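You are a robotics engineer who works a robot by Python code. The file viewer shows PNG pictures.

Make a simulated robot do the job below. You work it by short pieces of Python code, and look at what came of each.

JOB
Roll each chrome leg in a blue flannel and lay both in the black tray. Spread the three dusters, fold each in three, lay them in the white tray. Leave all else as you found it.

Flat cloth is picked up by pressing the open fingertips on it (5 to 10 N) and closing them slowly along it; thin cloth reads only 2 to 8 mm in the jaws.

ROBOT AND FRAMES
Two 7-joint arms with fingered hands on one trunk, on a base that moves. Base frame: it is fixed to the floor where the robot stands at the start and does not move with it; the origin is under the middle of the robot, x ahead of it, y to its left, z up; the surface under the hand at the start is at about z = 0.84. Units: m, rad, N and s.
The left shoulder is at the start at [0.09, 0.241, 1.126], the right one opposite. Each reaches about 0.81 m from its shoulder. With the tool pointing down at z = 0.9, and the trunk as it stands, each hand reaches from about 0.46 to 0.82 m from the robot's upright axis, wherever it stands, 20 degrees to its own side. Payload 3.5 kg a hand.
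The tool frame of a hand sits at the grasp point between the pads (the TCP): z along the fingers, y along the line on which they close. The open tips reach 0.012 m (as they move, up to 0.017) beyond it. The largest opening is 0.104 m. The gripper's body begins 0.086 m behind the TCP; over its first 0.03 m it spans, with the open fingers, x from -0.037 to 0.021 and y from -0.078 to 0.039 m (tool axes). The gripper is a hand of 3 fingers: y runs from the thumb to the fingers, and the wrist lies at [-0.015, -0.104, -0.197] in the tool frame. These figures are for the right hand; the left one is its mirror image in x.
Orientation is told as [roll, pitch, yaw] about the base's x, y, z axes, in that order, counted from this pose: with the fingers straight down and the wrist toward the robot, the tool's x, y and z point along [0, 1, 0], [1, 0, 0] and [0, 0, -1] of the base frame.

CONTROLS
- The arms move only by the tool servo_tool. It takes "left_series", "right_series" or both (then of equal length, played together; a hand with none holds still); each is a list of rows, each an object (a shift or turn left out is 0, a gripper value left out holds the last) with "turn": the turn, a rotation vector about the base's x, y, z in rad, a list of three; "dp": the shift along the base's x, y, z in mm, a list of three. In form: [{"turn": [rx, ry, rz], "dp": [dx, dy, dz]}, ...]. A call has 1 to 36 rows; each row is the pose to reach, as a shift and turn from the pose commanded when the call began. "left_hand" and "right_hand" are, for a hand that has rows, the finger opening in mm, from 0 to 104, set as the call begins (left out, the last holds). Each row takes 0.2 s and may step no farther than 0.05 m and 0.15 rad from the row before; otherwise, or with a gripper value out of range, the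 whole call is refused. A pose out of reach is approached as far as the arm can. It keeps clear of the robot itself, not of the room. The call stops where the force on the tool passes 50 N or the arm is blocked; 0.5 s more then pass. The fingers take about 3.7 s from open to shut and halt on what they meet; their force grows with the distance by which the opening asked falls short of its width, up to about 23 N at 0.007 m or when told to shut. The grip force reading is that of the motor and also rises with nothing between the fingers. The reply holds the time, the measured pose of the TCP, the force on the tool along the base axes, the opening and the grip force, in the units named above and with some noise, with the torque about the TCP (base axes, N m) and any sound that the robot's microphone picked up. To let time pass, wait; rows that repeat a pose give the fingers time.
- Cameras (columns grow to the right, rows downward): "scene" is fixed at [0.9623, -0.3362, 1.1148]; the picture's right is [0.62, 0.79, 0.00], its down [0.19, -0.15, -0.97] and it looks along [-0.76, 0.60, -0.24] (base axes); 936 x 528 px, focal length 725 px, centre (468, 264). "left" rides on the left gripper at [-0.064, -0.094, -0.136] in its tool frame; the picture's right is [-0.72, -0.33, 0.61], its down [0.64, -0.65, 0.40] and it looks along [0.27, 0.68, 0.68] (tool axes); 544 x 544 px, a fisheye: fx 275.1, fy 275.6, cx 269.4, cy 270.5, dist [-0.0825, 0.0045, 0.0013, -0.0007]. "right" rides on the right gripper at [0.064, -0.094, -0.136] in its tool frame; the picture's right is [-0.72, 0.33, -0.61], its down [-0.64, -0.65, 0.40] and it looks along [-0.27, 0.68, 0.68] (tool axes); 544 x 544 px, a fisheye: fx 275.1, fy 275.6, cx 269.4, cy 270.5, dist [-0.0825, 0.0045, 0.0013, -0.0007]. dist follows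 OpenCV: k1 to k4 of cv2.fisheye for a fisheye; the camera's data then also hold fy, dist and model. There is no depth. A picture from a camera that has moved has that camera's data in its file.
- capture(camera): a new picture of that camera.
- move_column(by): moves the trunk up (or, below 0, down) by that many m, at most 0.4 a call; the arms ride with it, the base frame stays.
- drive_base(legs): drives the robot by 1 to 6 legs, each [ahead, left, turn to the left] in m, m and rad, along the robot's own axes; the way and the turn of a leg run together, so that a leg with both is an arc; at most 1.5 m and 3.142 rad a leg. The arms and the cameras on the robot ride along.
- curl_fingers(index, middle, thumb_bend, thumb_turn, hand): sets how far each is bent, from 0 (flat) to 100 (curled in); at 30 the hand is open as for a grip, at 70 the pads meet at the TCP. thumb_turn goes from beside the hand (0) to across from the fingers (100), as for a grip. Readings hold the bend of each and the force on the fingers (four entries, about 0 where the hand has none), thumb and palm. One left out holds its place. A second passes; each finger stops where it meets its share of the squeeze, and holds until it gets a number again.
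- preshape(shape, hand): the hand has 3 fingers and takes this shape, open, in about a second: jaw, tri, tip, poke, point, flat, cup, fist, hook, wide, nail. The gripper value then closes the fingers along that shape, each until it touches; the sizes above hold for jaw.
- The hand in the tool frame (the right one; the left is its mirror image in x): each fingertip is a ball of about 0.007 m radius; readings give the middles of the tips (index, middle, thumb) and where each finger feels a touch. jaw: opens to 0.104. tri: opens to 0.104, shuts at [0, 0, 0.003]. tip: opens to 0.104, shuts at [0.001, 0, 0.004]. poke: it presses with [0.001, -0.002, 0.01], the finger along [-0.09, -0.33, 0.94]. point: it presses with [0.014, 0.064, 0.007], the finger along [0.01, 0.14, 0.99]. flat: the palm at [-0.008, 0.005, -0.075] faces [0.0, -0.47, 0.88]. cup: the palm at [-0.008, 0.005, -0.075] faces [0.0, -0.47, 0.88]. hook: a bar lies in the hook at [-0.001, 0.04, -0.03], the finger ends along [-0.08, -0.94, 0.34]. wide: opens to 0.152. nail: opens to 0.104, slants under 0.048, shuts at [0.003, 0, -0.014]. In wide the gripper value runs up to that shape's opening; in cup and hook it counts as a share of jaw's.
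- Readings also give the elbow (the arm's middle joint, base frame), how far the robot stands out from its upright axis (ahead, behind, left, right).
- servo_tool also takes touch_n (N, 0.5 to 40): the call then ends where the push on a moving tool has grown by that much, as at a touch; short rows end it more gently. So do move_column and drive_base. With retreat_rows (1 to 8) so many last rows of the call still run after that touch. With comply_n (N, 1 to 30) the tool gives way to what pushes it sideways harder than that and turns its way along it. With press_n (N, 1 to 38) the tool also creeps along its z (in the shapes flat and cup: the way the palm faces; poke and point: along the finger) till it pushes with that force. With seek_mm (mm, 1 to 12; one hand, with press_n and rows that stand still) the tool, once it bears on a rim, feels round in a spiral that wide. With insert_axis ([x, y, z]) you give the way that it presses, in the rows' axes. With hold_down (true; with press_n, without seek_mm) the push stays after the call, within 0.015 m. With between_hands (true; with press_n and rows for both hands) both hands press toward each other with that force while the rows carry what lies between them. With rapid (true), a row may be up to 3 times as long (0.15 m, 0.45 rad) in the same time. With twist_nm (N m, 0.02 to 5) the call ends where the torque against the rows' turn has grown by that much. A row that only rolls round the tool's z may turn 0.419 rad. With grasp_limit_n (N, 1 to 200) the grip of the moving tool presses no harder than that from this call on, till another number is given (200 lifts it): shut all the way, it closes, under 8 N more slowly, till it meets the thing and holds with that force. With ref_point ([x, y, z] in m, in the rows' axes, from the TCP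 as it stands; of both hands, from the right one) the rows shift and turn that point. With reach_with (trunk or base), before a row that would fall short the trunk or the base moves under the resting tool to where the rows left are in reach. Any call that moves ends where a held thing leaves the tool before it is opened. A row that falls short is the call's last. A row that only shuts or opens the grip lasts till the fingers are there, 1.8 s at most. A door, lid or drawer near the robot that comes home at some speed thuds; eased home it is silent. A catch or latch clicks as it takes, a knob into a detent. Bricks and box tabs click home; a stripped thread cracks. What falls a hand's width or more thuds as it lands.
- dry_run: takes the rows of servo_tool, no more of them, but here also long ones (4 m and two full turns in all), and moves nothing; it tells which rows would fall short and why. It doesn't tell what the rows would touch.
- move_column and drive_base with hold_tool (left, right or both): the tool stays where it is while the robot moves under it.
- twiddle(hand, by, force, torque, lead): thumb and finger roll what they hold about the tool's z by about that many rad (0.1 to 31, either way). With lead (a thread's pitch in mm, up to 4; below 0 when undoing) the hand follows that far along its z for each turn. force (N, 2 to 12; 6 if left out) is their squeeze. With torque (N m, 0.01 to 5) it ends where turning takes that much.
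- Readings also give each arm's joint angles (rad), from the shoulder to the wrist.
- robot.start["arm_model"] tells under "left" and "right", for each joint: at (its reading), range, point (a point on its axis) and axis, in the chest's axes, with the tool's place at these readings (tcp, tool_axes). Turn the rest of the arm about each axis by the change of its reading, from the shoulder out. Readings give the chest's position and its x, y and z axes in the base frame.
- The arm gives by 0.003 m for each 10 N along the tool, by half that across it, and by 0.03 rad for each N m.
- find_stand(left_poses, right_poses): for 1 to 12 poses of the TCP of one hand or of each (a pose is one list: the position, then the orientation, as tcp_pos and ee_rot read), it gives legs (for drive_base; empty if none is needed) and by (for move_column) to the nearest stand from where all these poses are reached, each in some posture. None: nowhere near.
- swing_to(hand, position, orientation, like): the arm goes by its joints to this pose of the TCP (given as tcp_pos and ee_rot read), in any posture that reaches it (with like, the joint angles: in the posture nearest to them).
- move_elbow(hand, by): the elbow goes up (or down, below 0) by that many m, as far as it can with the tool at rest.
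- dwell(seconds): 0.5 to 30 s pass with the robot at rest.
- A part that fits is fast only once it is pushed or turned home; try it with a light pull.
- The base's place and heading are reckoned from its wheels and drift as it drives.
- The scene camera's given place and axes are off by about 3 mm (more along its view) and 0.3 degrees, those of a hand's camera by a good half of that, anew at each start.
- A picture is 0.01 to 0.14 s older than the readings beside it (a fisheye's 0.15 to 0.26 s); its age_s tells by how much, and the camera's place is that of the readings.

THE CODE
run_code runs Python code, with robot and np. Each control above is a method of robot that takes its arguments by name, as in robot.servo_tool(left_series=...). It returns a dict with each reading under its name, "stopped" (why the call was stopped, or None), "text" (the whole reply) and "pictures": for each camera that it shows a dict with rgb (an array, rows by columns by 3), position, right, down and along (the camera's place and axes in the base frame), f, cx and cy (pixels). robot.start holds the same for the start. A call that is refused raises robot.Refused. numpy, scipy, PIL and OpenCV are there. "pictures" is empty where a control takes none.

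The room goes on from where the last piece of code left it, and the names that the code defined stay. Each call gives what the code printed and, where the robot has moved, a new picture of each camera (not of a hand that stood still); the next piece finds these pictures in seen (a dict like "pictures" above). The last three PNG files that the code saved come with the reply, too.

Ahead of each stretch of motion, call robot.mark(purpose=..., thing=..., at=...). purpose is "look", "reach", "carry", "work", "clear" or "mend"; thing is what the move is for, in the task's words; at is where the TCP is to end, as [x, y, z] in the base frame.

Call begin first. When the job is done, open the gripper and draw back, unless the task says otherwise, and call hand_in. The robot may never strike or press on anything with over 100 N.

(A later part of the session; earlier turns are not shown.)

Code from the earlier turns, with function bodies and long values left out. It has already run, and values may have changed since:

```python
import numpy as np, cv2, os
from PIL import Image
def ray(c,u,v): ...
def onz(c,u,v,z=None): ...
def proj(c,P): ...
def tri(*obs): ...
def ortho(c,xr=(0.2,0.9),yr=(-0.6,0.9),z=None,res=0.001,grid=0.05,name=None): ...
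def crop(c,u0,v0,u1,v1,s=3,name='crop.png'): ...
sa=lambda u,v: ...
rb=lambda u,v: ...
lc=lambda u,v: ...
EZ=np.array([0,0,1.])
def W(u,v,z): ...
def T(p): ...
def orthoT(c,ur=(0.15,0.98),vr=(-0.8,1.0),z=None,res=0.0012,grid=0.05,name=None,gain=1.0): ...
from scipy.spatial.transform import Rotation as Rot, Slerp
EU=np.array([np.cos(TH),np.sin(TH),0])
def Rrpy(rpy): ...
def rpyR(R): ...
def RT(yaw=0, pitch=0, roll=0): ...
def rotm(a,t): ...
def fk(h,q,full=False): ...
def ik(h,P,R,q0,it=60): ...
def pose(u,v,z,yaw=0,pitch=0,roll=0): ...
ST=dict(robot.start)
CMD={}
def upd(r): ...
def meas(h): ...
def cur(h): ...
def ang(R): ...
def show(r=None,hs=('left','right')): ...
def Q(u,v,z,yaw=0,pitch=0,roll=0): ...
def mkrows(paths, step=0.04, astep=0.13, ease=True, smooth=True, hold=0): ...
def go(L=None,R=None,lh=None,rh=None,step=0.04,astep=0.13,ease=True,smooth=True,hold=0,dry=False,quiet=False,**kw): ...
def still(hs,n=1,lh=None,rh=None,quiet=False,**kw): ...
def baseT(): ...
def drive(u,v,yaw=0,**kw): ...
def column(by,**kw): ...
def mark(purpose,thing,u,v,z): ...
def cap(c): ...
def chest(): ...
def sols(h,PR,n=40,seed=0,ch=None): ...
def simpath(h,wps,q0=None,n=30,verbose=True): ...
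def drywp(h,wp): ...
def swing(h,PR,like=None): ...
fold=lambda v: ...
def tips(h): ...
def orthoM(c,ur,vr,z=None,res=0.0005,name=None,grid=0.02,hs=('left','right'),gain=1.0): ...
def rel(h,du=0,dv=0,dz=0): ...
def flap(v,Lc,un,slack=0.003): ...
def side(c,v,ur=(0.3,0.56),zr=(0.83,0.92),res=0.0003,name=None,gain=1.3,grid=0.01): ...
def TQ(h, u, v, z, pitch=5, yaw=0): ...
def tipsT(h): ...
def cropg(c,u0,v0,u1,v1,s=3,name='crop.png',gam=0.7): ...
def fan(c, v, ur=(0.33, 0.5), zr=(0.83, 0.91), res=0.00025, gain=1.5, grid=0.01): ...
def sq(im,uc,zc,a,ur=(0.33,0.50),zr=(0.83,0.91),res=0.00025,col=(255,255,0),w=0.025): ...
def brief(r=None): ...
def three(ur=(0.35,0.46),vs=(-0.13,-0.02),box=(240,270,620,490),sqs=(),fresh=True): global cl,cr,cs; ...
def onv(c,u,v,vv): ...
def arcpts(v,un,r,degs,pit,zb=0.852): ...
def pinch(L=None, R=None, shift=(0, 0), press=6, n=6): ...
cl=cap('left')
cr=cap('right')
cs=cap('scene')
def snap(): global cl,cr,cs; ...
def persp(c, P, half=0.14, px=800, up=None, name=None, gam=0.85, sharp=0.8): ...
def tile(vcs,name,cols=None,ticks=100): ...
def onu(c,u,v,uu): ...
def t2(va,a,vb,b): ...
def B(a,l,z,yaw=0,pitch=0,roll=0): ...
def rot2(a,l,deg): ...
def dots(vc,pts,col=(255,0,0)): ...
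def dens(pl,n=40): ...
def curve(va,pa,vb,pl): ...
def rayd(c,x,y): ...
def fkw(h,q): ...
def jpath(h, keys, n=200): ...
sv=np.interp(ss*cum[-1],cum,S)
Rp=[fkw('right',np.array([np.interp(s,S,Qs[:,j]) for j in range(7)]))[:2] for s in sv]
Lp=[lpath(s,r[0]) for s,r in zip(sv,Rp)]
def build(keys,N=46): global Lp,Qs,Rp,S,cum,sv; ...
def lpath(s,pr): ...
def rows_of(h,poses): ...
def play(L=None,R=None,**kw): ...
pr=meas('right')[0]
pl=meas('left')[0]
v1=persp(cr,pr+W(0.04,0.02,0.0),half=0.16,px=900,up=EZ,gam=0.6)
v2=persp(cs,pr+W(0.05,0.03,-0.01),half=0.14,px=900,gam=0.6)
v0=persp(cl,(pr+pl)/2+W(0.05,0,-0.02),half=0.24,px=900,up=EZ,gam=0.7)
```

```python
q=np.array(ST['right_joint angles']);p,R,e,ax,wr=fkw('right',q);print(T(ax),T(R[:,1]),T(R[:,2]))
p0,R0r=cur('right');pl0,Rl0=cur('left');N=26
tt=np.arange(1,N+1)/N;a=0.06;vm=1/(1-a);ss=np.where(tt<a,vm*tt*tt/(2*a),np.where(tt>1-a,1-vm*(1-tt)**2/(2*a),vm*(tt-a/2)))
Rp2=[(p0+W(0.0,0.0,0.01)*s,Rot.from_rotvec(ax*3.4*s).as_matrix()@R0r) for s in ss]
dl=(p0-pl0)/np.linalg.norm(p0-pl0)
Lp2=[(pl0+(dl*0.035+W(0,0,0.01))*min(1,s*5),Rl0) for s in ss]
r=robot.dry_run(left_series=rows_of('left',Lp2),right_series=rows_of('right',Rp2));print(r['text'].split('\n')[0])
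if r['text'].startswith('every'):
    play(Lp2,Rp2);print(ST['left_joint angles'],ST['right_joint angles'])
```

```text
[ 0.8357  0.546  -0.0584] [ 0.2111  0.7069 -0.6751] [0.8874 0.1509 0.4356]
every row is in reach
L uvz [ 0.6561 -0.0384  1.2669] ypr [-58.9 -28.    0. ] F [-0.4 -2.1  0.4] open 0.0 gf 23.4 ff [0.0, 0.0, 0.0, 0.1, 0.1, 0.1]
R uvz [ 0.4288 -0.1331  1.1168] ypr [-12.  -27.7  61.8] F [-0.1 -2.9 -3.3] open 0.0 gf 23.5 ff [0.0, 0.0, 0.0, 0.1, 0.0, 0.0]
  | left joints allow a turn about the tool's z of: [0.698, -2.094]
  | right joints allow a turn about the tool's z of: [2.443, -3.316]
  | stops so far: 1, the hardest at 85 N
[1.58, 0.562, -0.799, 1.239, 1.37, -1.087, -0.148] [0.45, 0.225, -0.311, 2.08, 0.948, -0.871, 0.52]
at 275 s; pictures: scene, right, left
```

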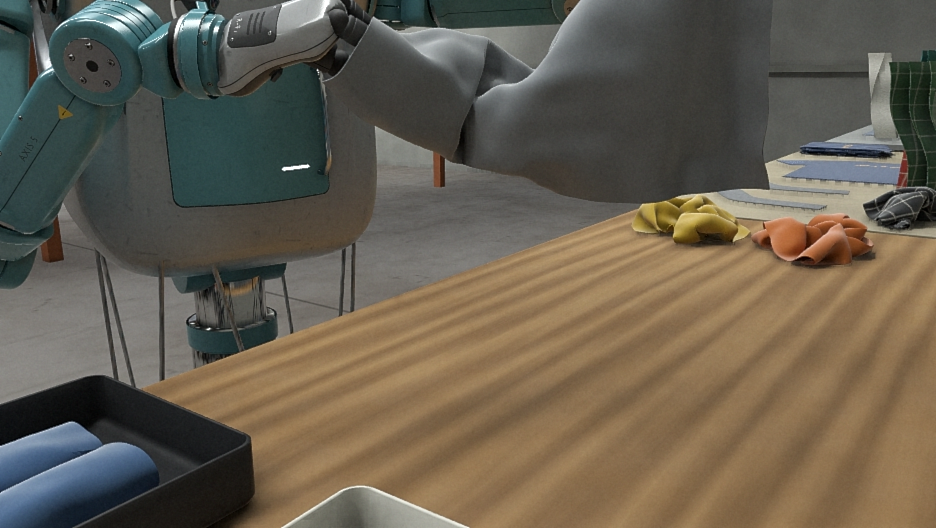

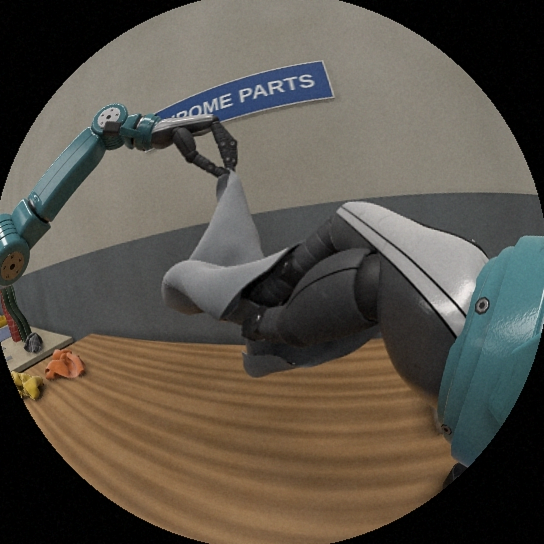

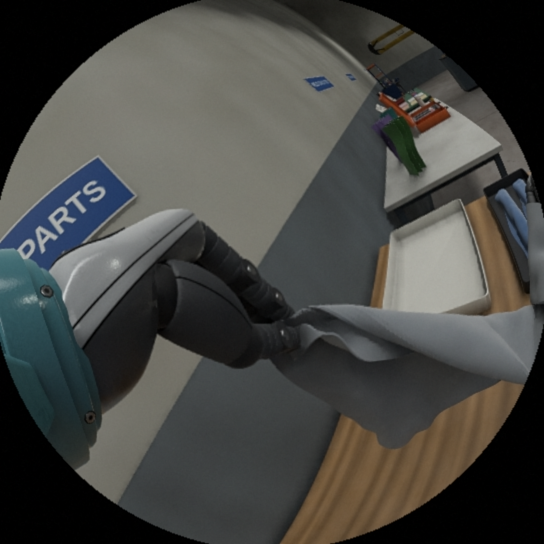

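```python
snap()
pr=meas('right')[0];pl=meas('left')[0]
v1=persp(cr,pr+W(0.03,0.02,0.0),half=0.13,px=900,up=EZ,gam=0.6);v2=persp(cs,pr+W(0.05,0.03,-0.02),half=0.14,px=900,gam=0.6)
v0=persp(cl,(pr+pl)/2+W(0.02,0,-0.02),half=0.22,px=900,up=EZ,gam=0.7)
dots(v2,tips('right'))
tile([v1,v2],'a.png');tile([v0],'b.png');print(T(cl['position']),T(cr['position']),T(ST['right_elbow']))
```

```text
[0.5262 0.0554 1.3429] [ 0.2726 -0.1913  1.1786] [ 0.0429 -0.3111  0.97  ]
at 276 s; pictures: a.png, b.png
```

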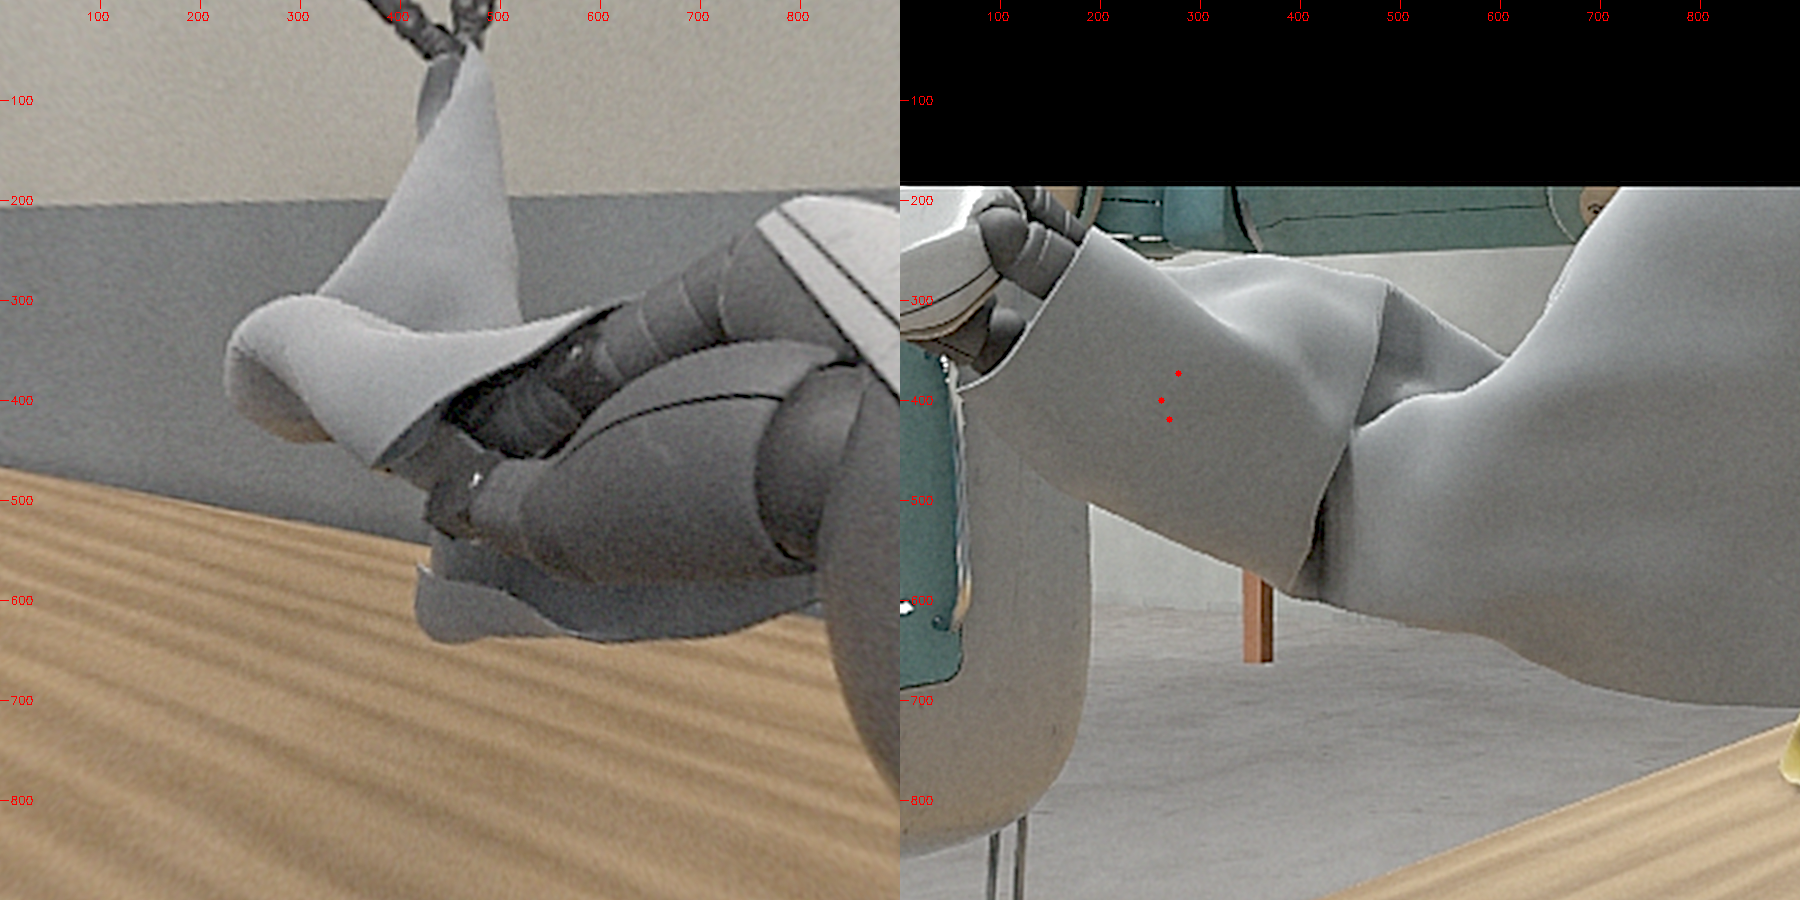

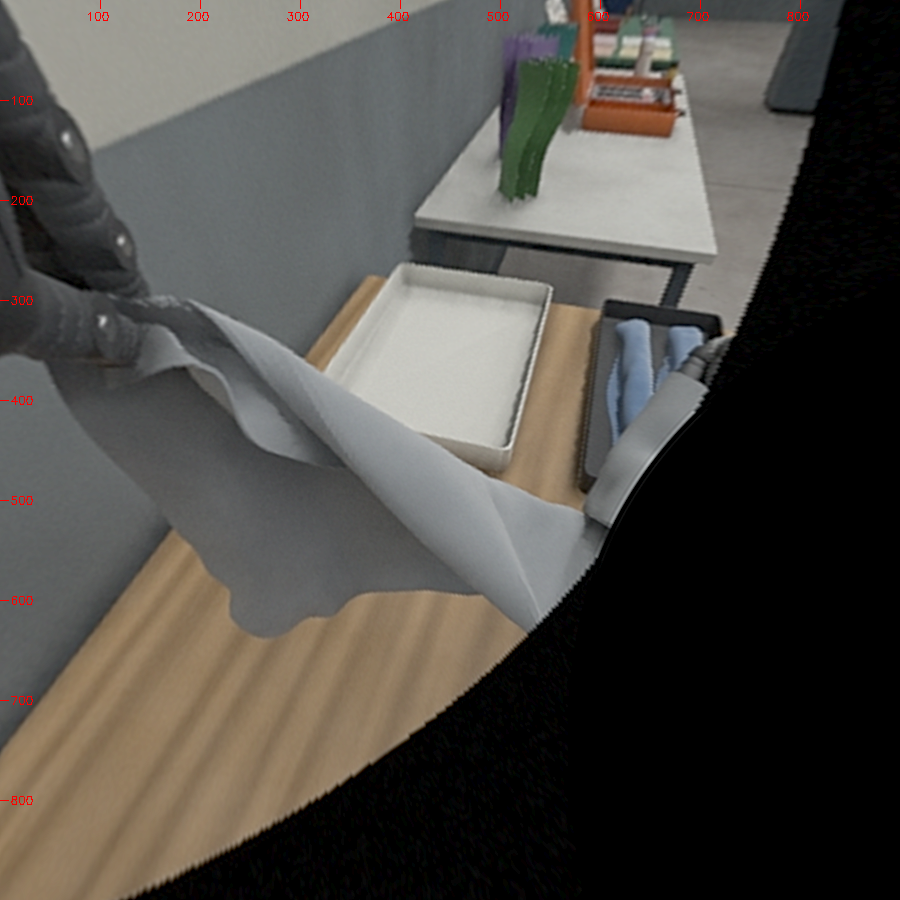

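```python
q=np.array(ST['right_joint angles']);p,R,e,ax,wr=fkw('right',q)
p0,R0r=cur('right');pl0,Rl0=cur('left');N=13
tt=np.arange(1,N+1)/N;a=0.1;vm=1/(1-a);ss=np.where(tt<a,vm*tt*tt/(2*a),np.where(tt>1-a,1-vm*(1-tt)**2/(2*a),vm*(tt-a/2)))
lat=np.cross(EZ,ax);lat/=np.linalg.norm(lat)
pR1=W(0.405,-0.135,1.165);pL1=W(0.705,-0.04,1.20)
Rp3=[(p0+(pR1-p0)*s**2,(Rot.from_rotvec(lat*0.3*s**2)*Rot.from_rotvec(ax*1.45*s)).as_matrix()@R0r) for s in ss]
Lp3=[(pl0+(pL1-pl0)*s**2,Rl0) for s in ss]
print([round(np.linalg.norm(a_[0]-b[0]),3) for a_,b in zip(Lp3,Rp3)],T(Rp3[-1][1][:,1]),T(Rp3[-1][1][:,2]))
r=robot.dry_run(left_series=rows_of('left',Lp3),right_series=rows_of('right',Rp3));print(r['text'].split('\n')[0])
if r['text'].startswith('every'):
    play(Lp3,Rp3);print(ST['left_joint angles'],ST['right_joint angles'],T(ST['right_elbow']))
```

```text
[np.float64(0.287), np.float64(0.287), np.float64(0.287), np.float64(0.287), np.float64(0.288), np.float64(0.288), np.float64(0.29), np.float64(0.292), np.float64(0.295), np.float64(0.299), np.float64(0.305), np.float64(0.313), np.float64(0.317)] [ 0.6216 -0.2756 -0.7333] [0.5186 0.8464 0.1216]
every row is in reach
L uvz [ 0.7055 -0.0397  1.2004] ypr [-59. -28.   0.] F [-1.7 -1.2  0.3] open 0.0 gf 23.3 ff [0.1, 0.0, 0.0, 0.0, 0.0, 0.0]
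R uvz [ 0.4048 -0.1362  1.1647] ypr [-24.   47.  100.3] F [ 0.2 -3.9 -4.8] open 0.0 gf 23.6 ff [0.0, 0.0, 0.0, 0.0, 0.1, 0.1]
  | left joints allow a turn about the tool's z of: [0.349, -1.92]
  | right joints allow a turn about the tool's z of: [1.222, -6.283]
  | stops so far: 1, the hardest at 85 N
[1.504, 0.482, -0.785, 0.99, 1.421, -0.981, -0.408] [0.546, 0.211, -0.302, 2.292, 0.789, -1.372, 2.253] [ 0.0674 -0.3165  0.983 ]
at 279 s; pictures: scene, right, left
```

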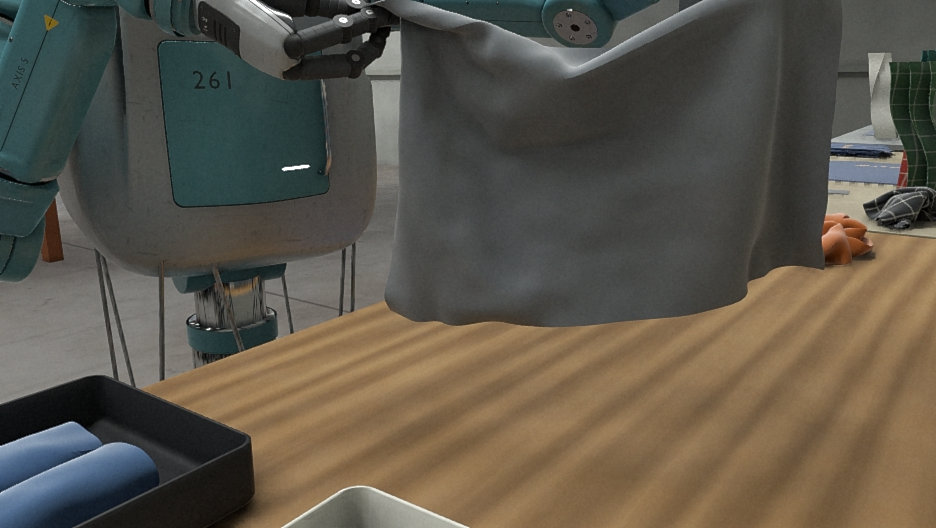

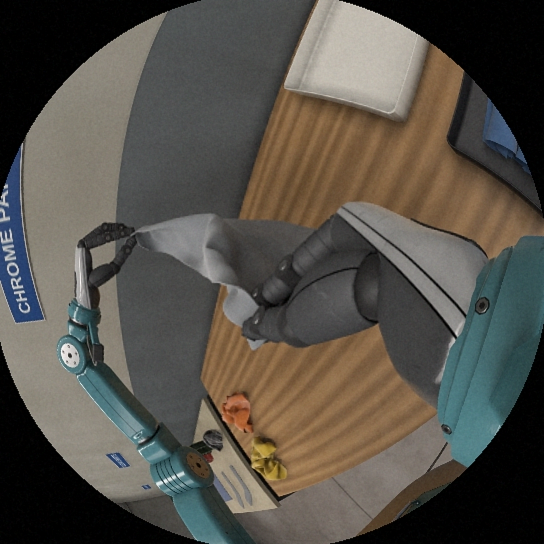

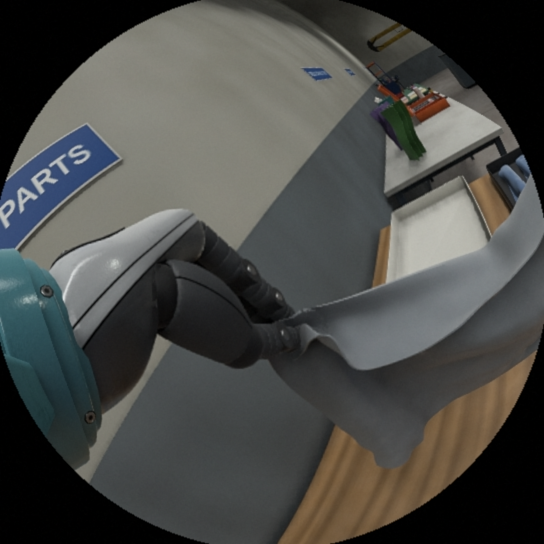

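```python
snap()
vs=persp(cs,W(0.55,-0.08,1.03),half=0.26,px=1000,gam=0.7);v0=persp(cl,W(0.6,-0.06,1.03),half=0.22,px=1000,up=EU,gam=0.7);tile([vs],'a.png');tile([v0],'b.png')
L1=[Q(0.675,-0.13,1.18,-52,-25),Q(0.635,-0.25,1.14,-48,-24)];R1=[Q(0.35,-0.20,1.17,-40,22,45),Q(0.29,-0.25,1.14,-55,0,0)]
L2=[Q(0.635,-0.245,1.10,-48,-24),Q(0.635,-0.20,1.045,-48,-23),Q(0.635,-0.06,0.92,-50,-20),Q(0.635,0.02,0.868,-50,-15)]
R2=[Q(0.29,-0.245,1.10,-55,0),Q(0.29,-0.20,1.045,-55,0),Q(0.29,-0.06,0.92,-55,2),Q(0.29,0.02,0.868,-55,5)]
r=robot.dry_run(left_series=rows_of('left',L1+L2),right_series=rows_of('right',R1+R2));print(r['text'])
simpath('right',R1+R2);simpath('left',L1+L2)
```

```text
every row is in reach
left fingertips at the last pose, as now bent (base frame): [[0.601, 0.199, 0.865], [0.61, 0.211, 0.866], [0.592, 0.211, 0.863]]
right fingertips at the last pose, as now bent (base frame): [[0.276, 0.107, 0.864], [0.265, 0.093, 0.865], [0.267, 0.104, 0.865]]
[ 0.35 -0.2   1.17] [ 1.06  0.51 -0.43  2.28  1.08 -1.9   1.9 ] elbow [ 0.1185 -0.4207  1.1048] err 0.0001
[ 0.29 -0.25  1.14] [ 2.01  0.61 -1.53  2.28  1.42 -1.98  2.19] elbow [ 0.1263 -0.4375  1.3279] err 0.0002
[ 0.29  -0.245  1.1  ] [ 1.94  0.59 -1.6   2.32  1.33 -1.95  2.26] elbow [ 0.1367 -0.4358  1.3077] err 0.0
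[ 0.29  -0.2    1.045] [ 1.82  0.41 -1.69  2.3   1.23 -1.95  2.45] elbow [ 0.1798 -0.398   1.2788] err 0.0
[ 0.29 -0.06  0.92] [ 1.53 -0.09 -1.88  1.93  1.07 -1.9   2.68] elbow [ 0.2381 -0.2597  1.1893] err 0.0001
[0.29  0.02  0.868] [ 1.39 -0.33 -1.94  1.61  1.02 -1.81  2.65] elbow [ 0.2317 -0.1863  1.1517] err 0.0
[ 0.675 -0.13   1.18 ] [ 1.52  0.34 -0.94  1.08  1.09 -0.91  0.05] elbow [0.4053 0.2145 1.2109] err 0.0
[ 0.635 -0.25   1.14 ] [ 1.53  0.01 -1.05  0.87  0.81 -0.83  0.33] elbow [0.3812 0.119  1.211 ] err 0.0001
[ 0.635 -0.245  1.1  ] [ 1.45  0.05 -1.07  0.91  0.76 -0.78  0.37] elbow [0.3816 0.1282 1.1868] err 0.0
[ 0.635 -0.2    1.045] [ 1.32  0.2  -1.09  1.11  0.72 -0.76  0.41] elbow [0.3866 0.176  1.1482] err 0.0
[ 0.635 -0.06   0.92 ] [ 1.07  0.57 -1.13  1.31  0.88 -0.54  0.23] elbow [0.3667 0.2945 1.0972] err 0.0001
[0.635 0.02  0.868] [ 1.03  0.71 -1.2   1.28  1.13 -0.46  0.  ] elbow [0.3552 0.3365 1.099 ] err 0.0
at 282 s; pictures: scene, a.png, b.png
```

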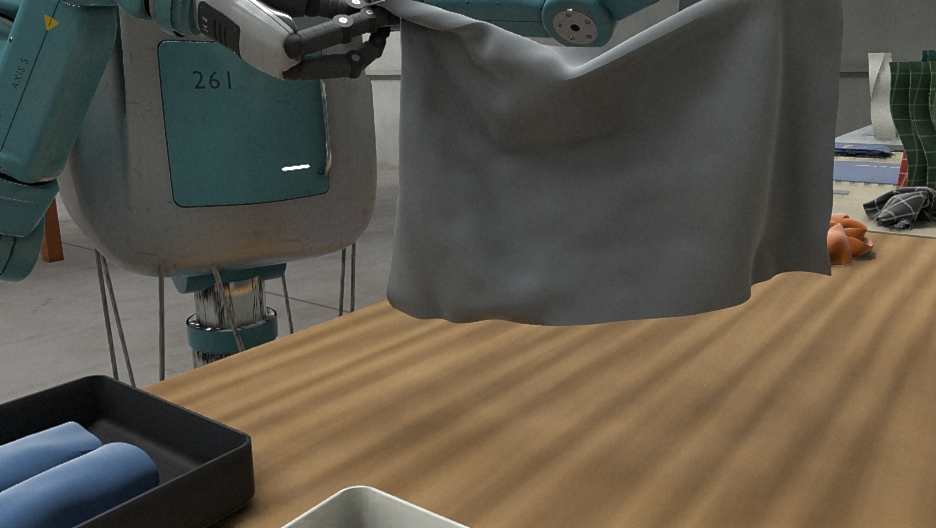

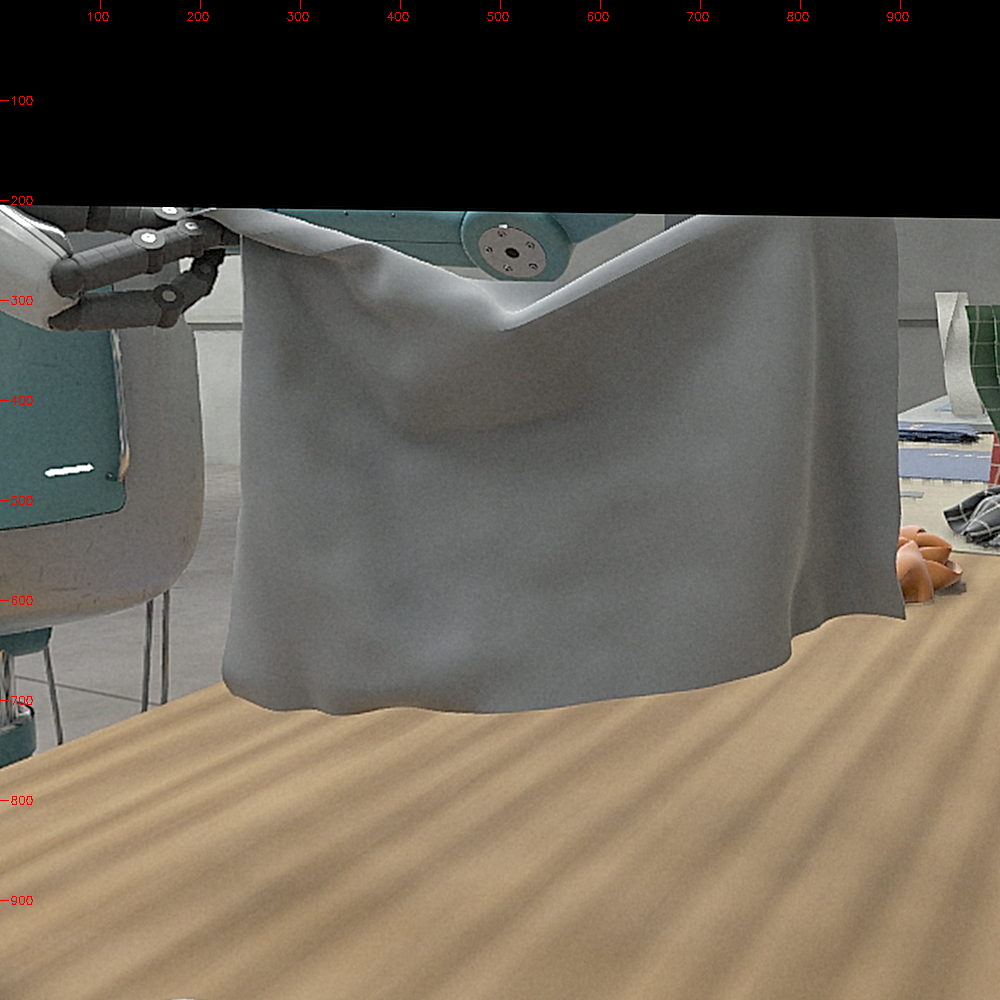

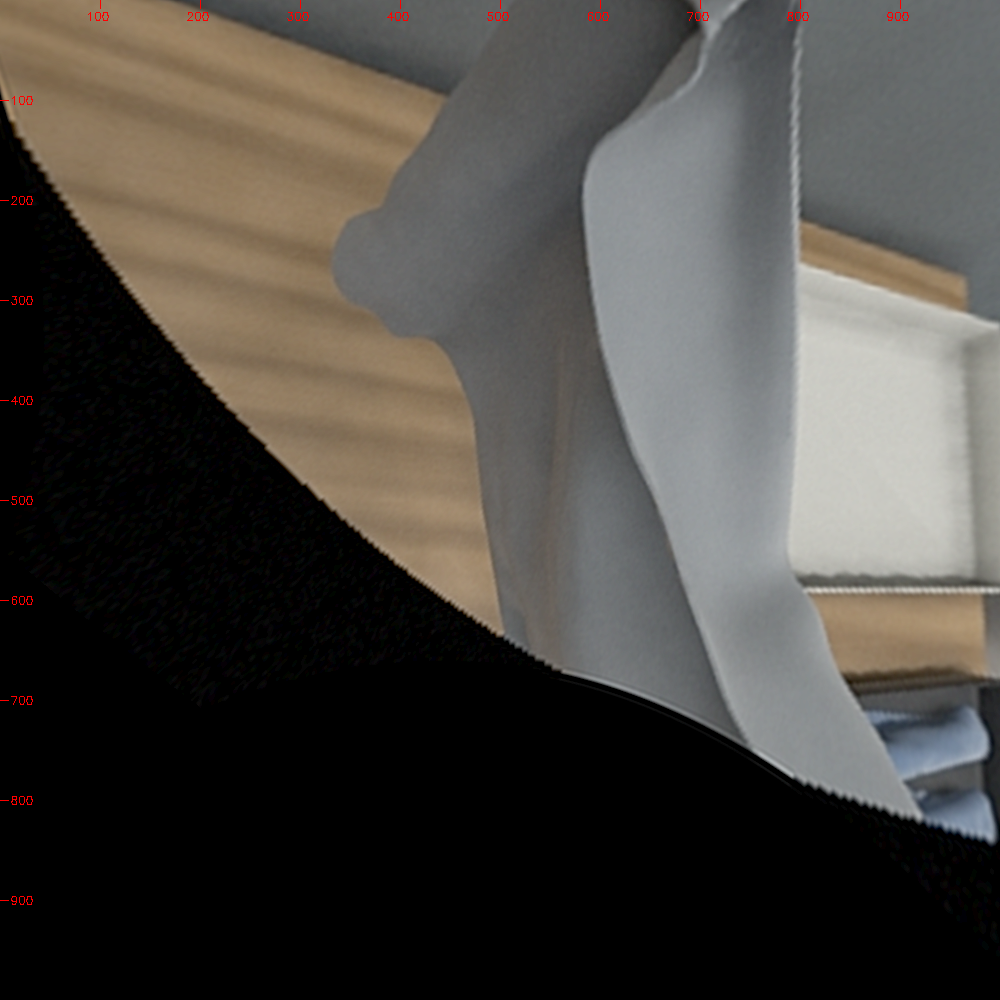

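```python
mark('carry','grey duster',0.635,-0.245,1.14)
L1=[Q(0.675,-0.13,1.18,-52,-25),Q(0.635,-0.245,1.14,-48,-24)];R1=[Q(0.35,-0.20,1.17,-40,22,45),Q(0.29,-0.245,1.14,-55,0,0)]
go(L=L1,R=R1,astep=0.12)
print(ST['left_joint angles'],ST['right_joint angles'],T(ST['right_elbow']))
snap()
Pm=W(0.46,-0.245,1.02)
vs=persp(cs,Pm,half=0.26,px=900,gam=0.7);v0=persp(cl,Pm+W(0.08,0,0.03),half=0.22,px=900,up=EU,gam=0.7);v1=persp(cr,Pm-W(0.05,0,0),half=0.22,px=900,up=EU,gam=0.7);tile([vs],'a.png');tile([v0,v1],'b.png')
```

```text
L uvz [ 0.635  -0.2443  1.1404] ypr [-48.  -24.2  -0.3] F [-1.7 -1.5  1.1] open 0.0 gf 22.6 ff [0.0, 0.1, 0.1, 0.1, 0.0, 0.1]
R uvz [ 0.2896 -0.246   1.1396] ypr [-55.1   0.    0.1] F [ 0.5 -0.1 -1.1] open 0.0 gf 23.0 ff [0.1, 0.1, 0.1, 0.0, 0.1, 0.0]
  | left joints allow a turn about the tool's z of: [0.349, -1.047]
  | right joints allow a turn about the tool's z of: [1.571, -4.887]
  | stops so far: 1, the hardest at 85 N
[1.515, 0.038, -1.042, 0.904, 0.806, -0.836, 0.335] [1.967, 0.595, -1.491, 2.283, 1.408, -2.012, 2.199] [ 0.1324 -0.4357  1.321 ]
at 288 s; pictures: scene, right, left, a.png, b.png
```

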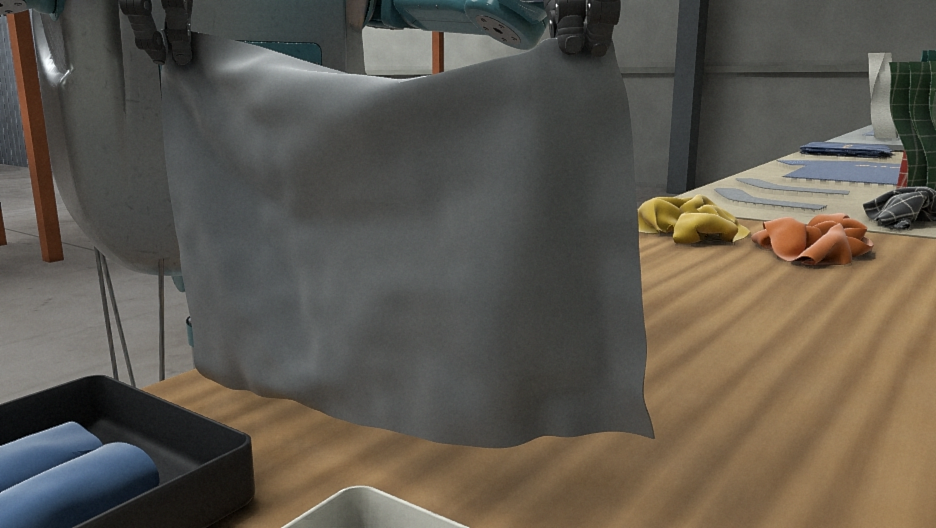

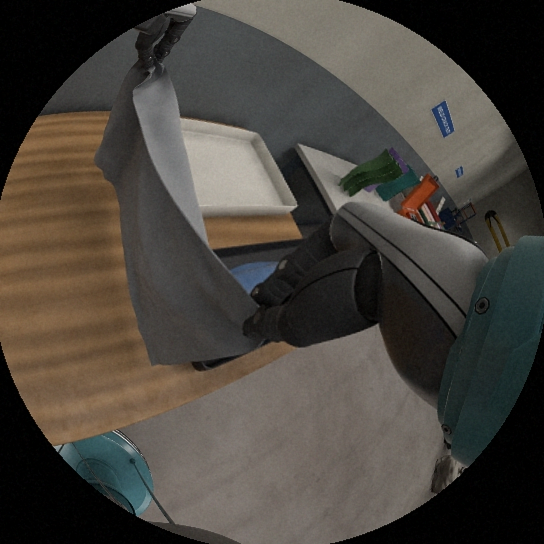

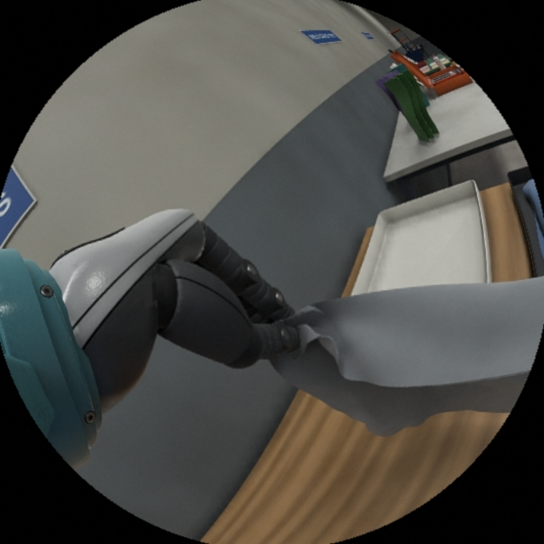

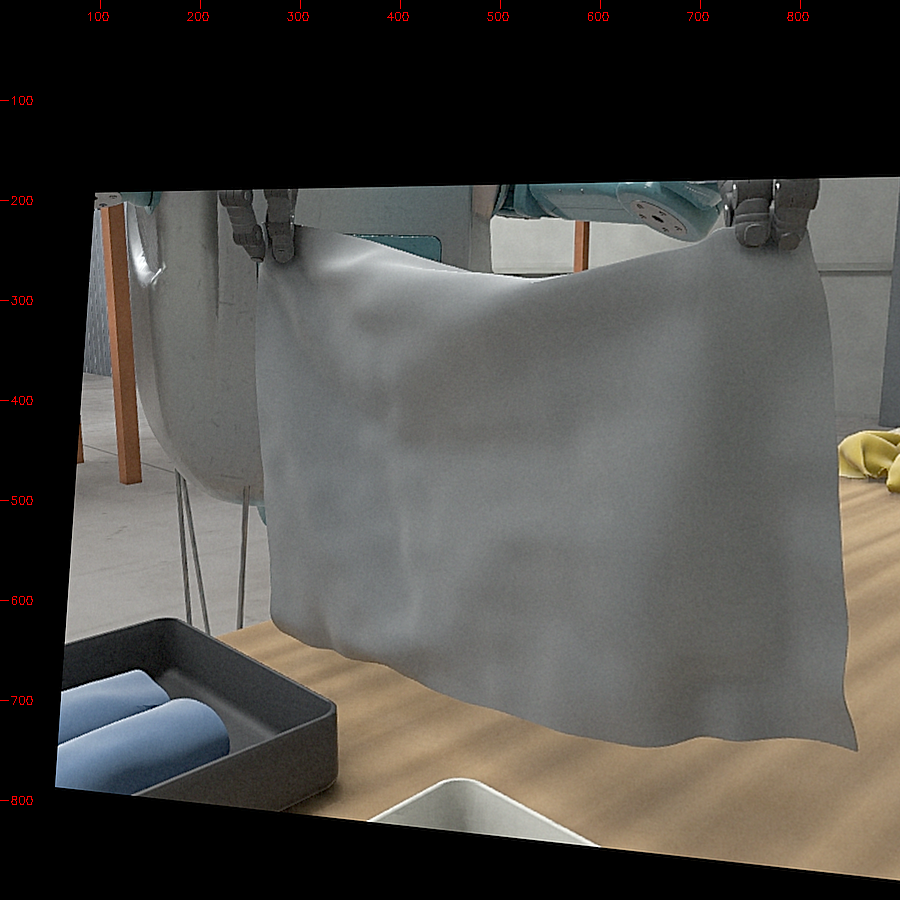

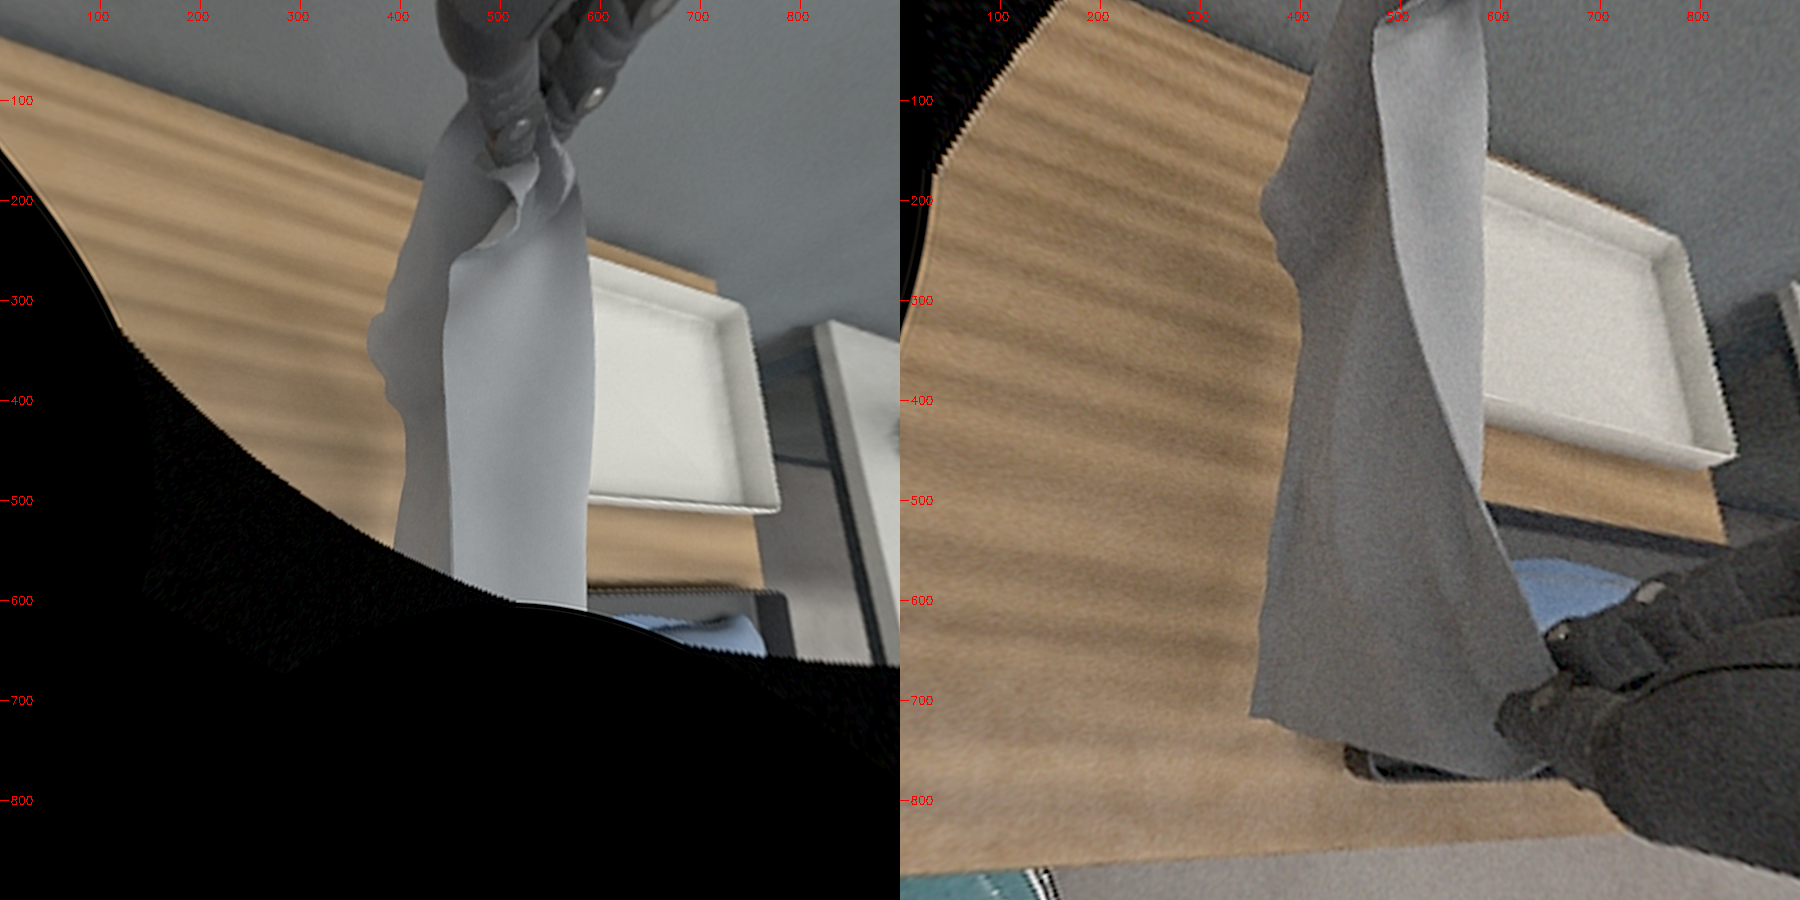

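```python
for p in [(272,620),(450,700),(650,746),(857,750),(530,280)]: print(T(onv(vs,*p,-0.245)) if True else 0)
mark('work','grey duster',0.64,0.0,0.895)
path=[(-0.235,1.105),(-0.195,1.05),(-0.12,0.975),(-0.05,0.92),(0.0,0.897)]
L2=[Q(0.641,v,z,-48-i*1.5,-24+i*1.5) for i,(v,z) in enumerate(path)];R2=[Q(0.289,v,z,-55-i,i) for i,(v,z) in enumerate(path)]
r=robot.dry_run(left_series=rows_of('left',L2),right_series=rows_of('right',R2));print(r['text'].split('\n')[0])
if r['text'].startswith('every'):
    go(L=L2,R=R2,step=0.022)
snap()
Pm=W(0.46,-0.1,0.86)
vs=persp(cs,Pm,half=0.26,px=900,gam=0.7);tile([vs],'a.png')
Image.fromarray(np.hstack([orthoM(c,(0.2,0.75),(-0.35,0.12),res=0.0006,grid=0.05) for c in(cl,cr)])).save('b.png')
```

```text
[ 0.1843 -0.3126  0.8631]
[ 0.3683 -0.3688  0.865 ]
[ 0.5028 -0.4099  0.8897]
[ 0.5959 -0.4384  0.926 ]
[ 0.424  -0.3858  1.1164]
every row is in reach
L uvz [0.6415 0.0009 0.8981] ypr [-53.9 -18.1   0.1] F [-1.  -2.1  0.5] open 0.0 gf 23.3 ff [0.0, 0.1, 0.0, 0.1, 0.0, 0.0]
R uvz [ 0.2889 -0.0005  0.8972] ypr [-59.    3.9   0. ] F [ 0.3 -1.3  0.1] open 0.0 gf 23.5 ff [0.0, 0.0, 0.1, 0.0, 0.1, 0.1]
  | left joints allow a turn about the tool's z of: [0.0, 0.0]
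  | right joints allow a turn about the tool's z of: [0.349, -0.349]
  | stops so far: 1, the hardest at 85 N
at 293 s; pictures: scene, right, left, a.png, b.png
```

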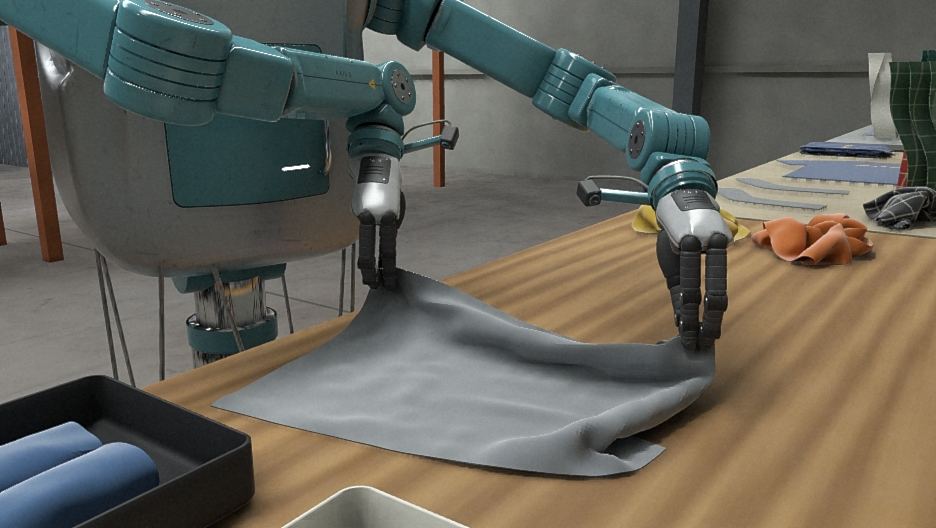

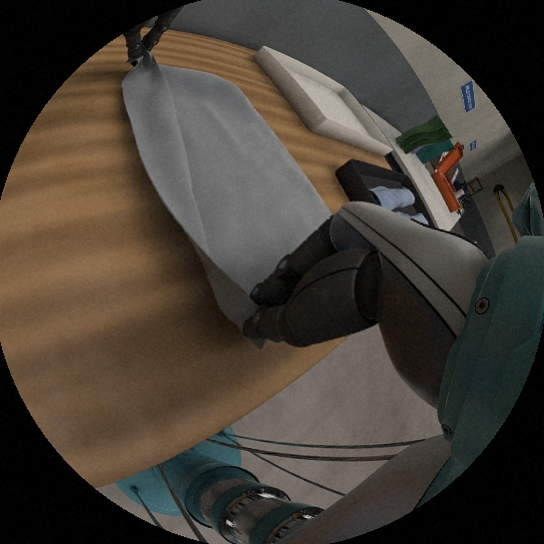

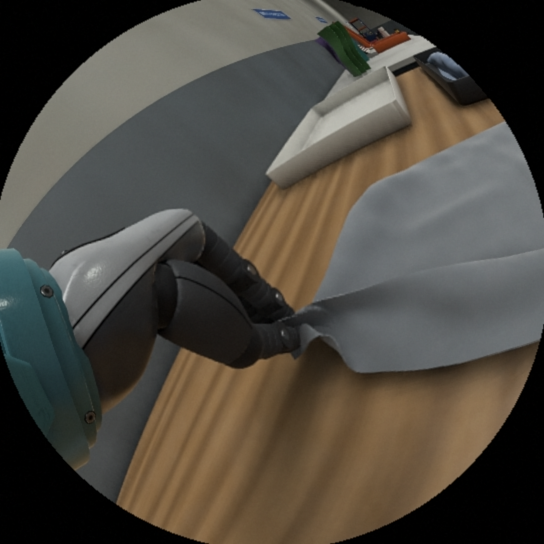

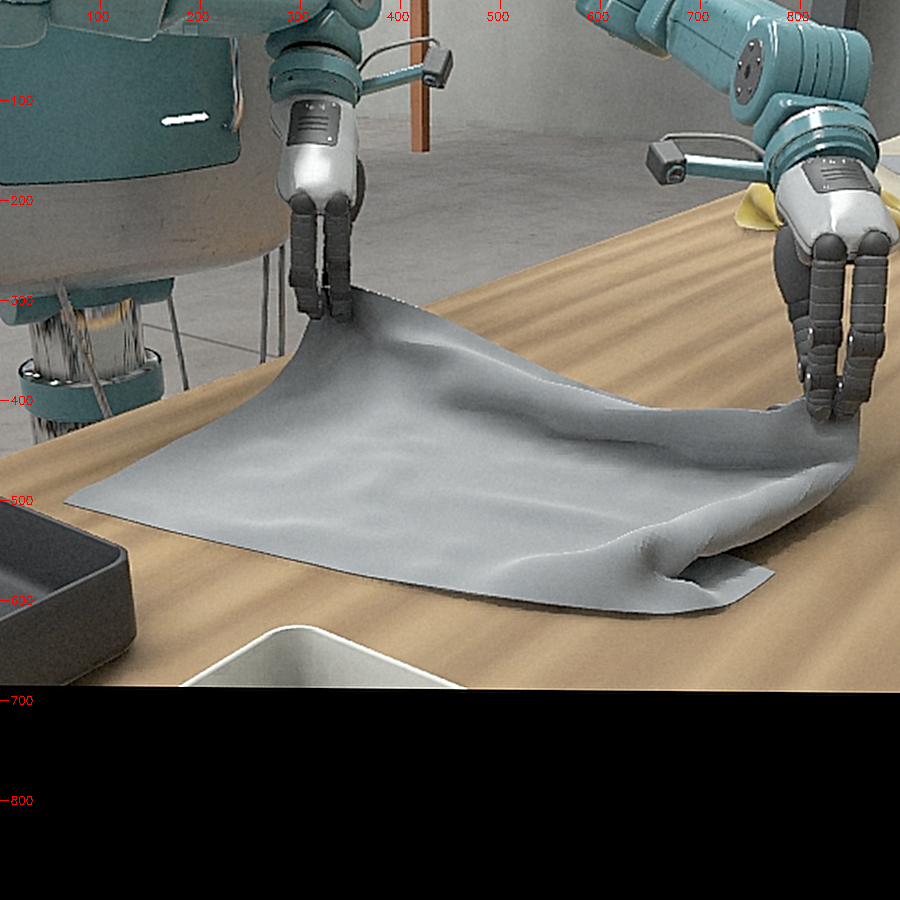

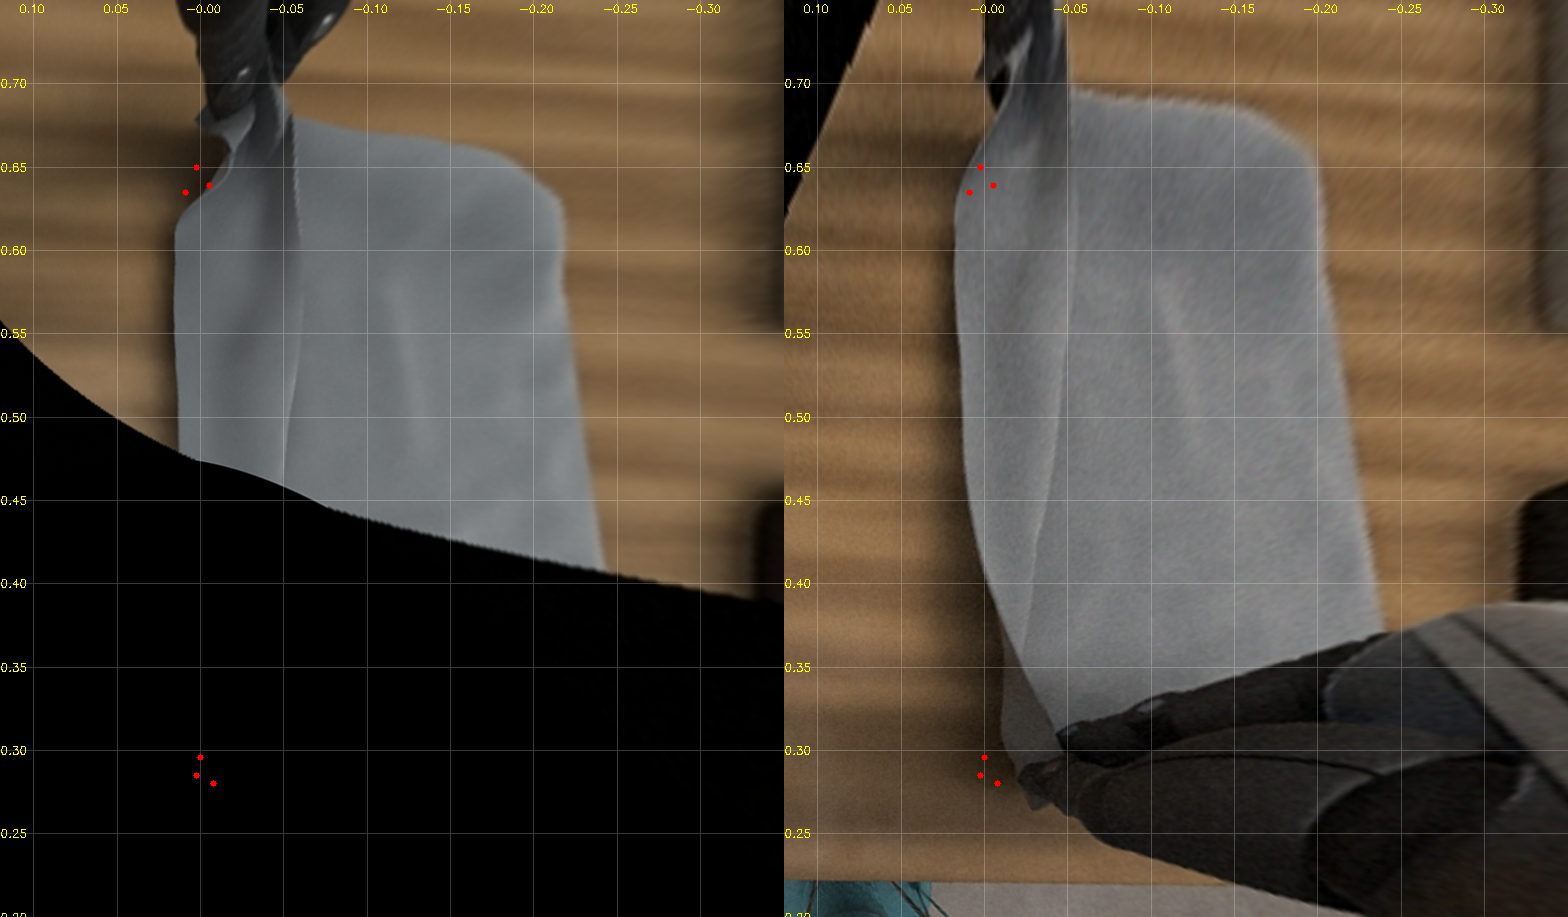

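```python
vz=persp(cs,W(0.63,-0.1,0.86),half=0.11,px=1000,gam=0.7);tile([vz],'a.png')
for p in [(65,502),(250,548),(450,590),(600,610),(680,613),(730,603),(775,573),(727,553),(690,560),(800,520),(850,480)]: print(p,T(onz(vs,*p,0.846)))
orthoT(cs,(0.2,0.75),(-0.35,0.12),z=0.846,res=0.0006,grid=0.05,name='b.png');print(ST['left_joint angles'],ST['right_joint angles'])
```

```text
(65, 502) [ 0.3123 -0.2569  0.846 ]
(250, 548) [ 0.4341 -0.2372  0.846 ]
(450, 590) [ 0.5414 -0.2132  0.846 ]
(600, 610) [ 0.6078 -0.1882  0.846 ]
(680, 613) [ 0.6386 -0.1694  0.846 ]
(730, 603) [ 0.6534 -0.1476  0.846 ]
(775, 573) [ 0.6595 -0.1076  0.846 ]
(727, 553) [ 0.6321 -0.1015  0.846 ]
(690, 560) [ 0.6203 -0.1192  0.846 ]
(800, 520) [ 0.6482 -0.0431  0.846 ]
(850, 480) [0.6527 0.0249 0.846 ]
[1.051, 0.686, -1.148, 1.272, 1.271, -0.478, -0.18] [1.312, -0.244, -1.791, 1.703, 0.937, -2.011, 2.637]
at 293 s; pictures: a.png, b.png
```

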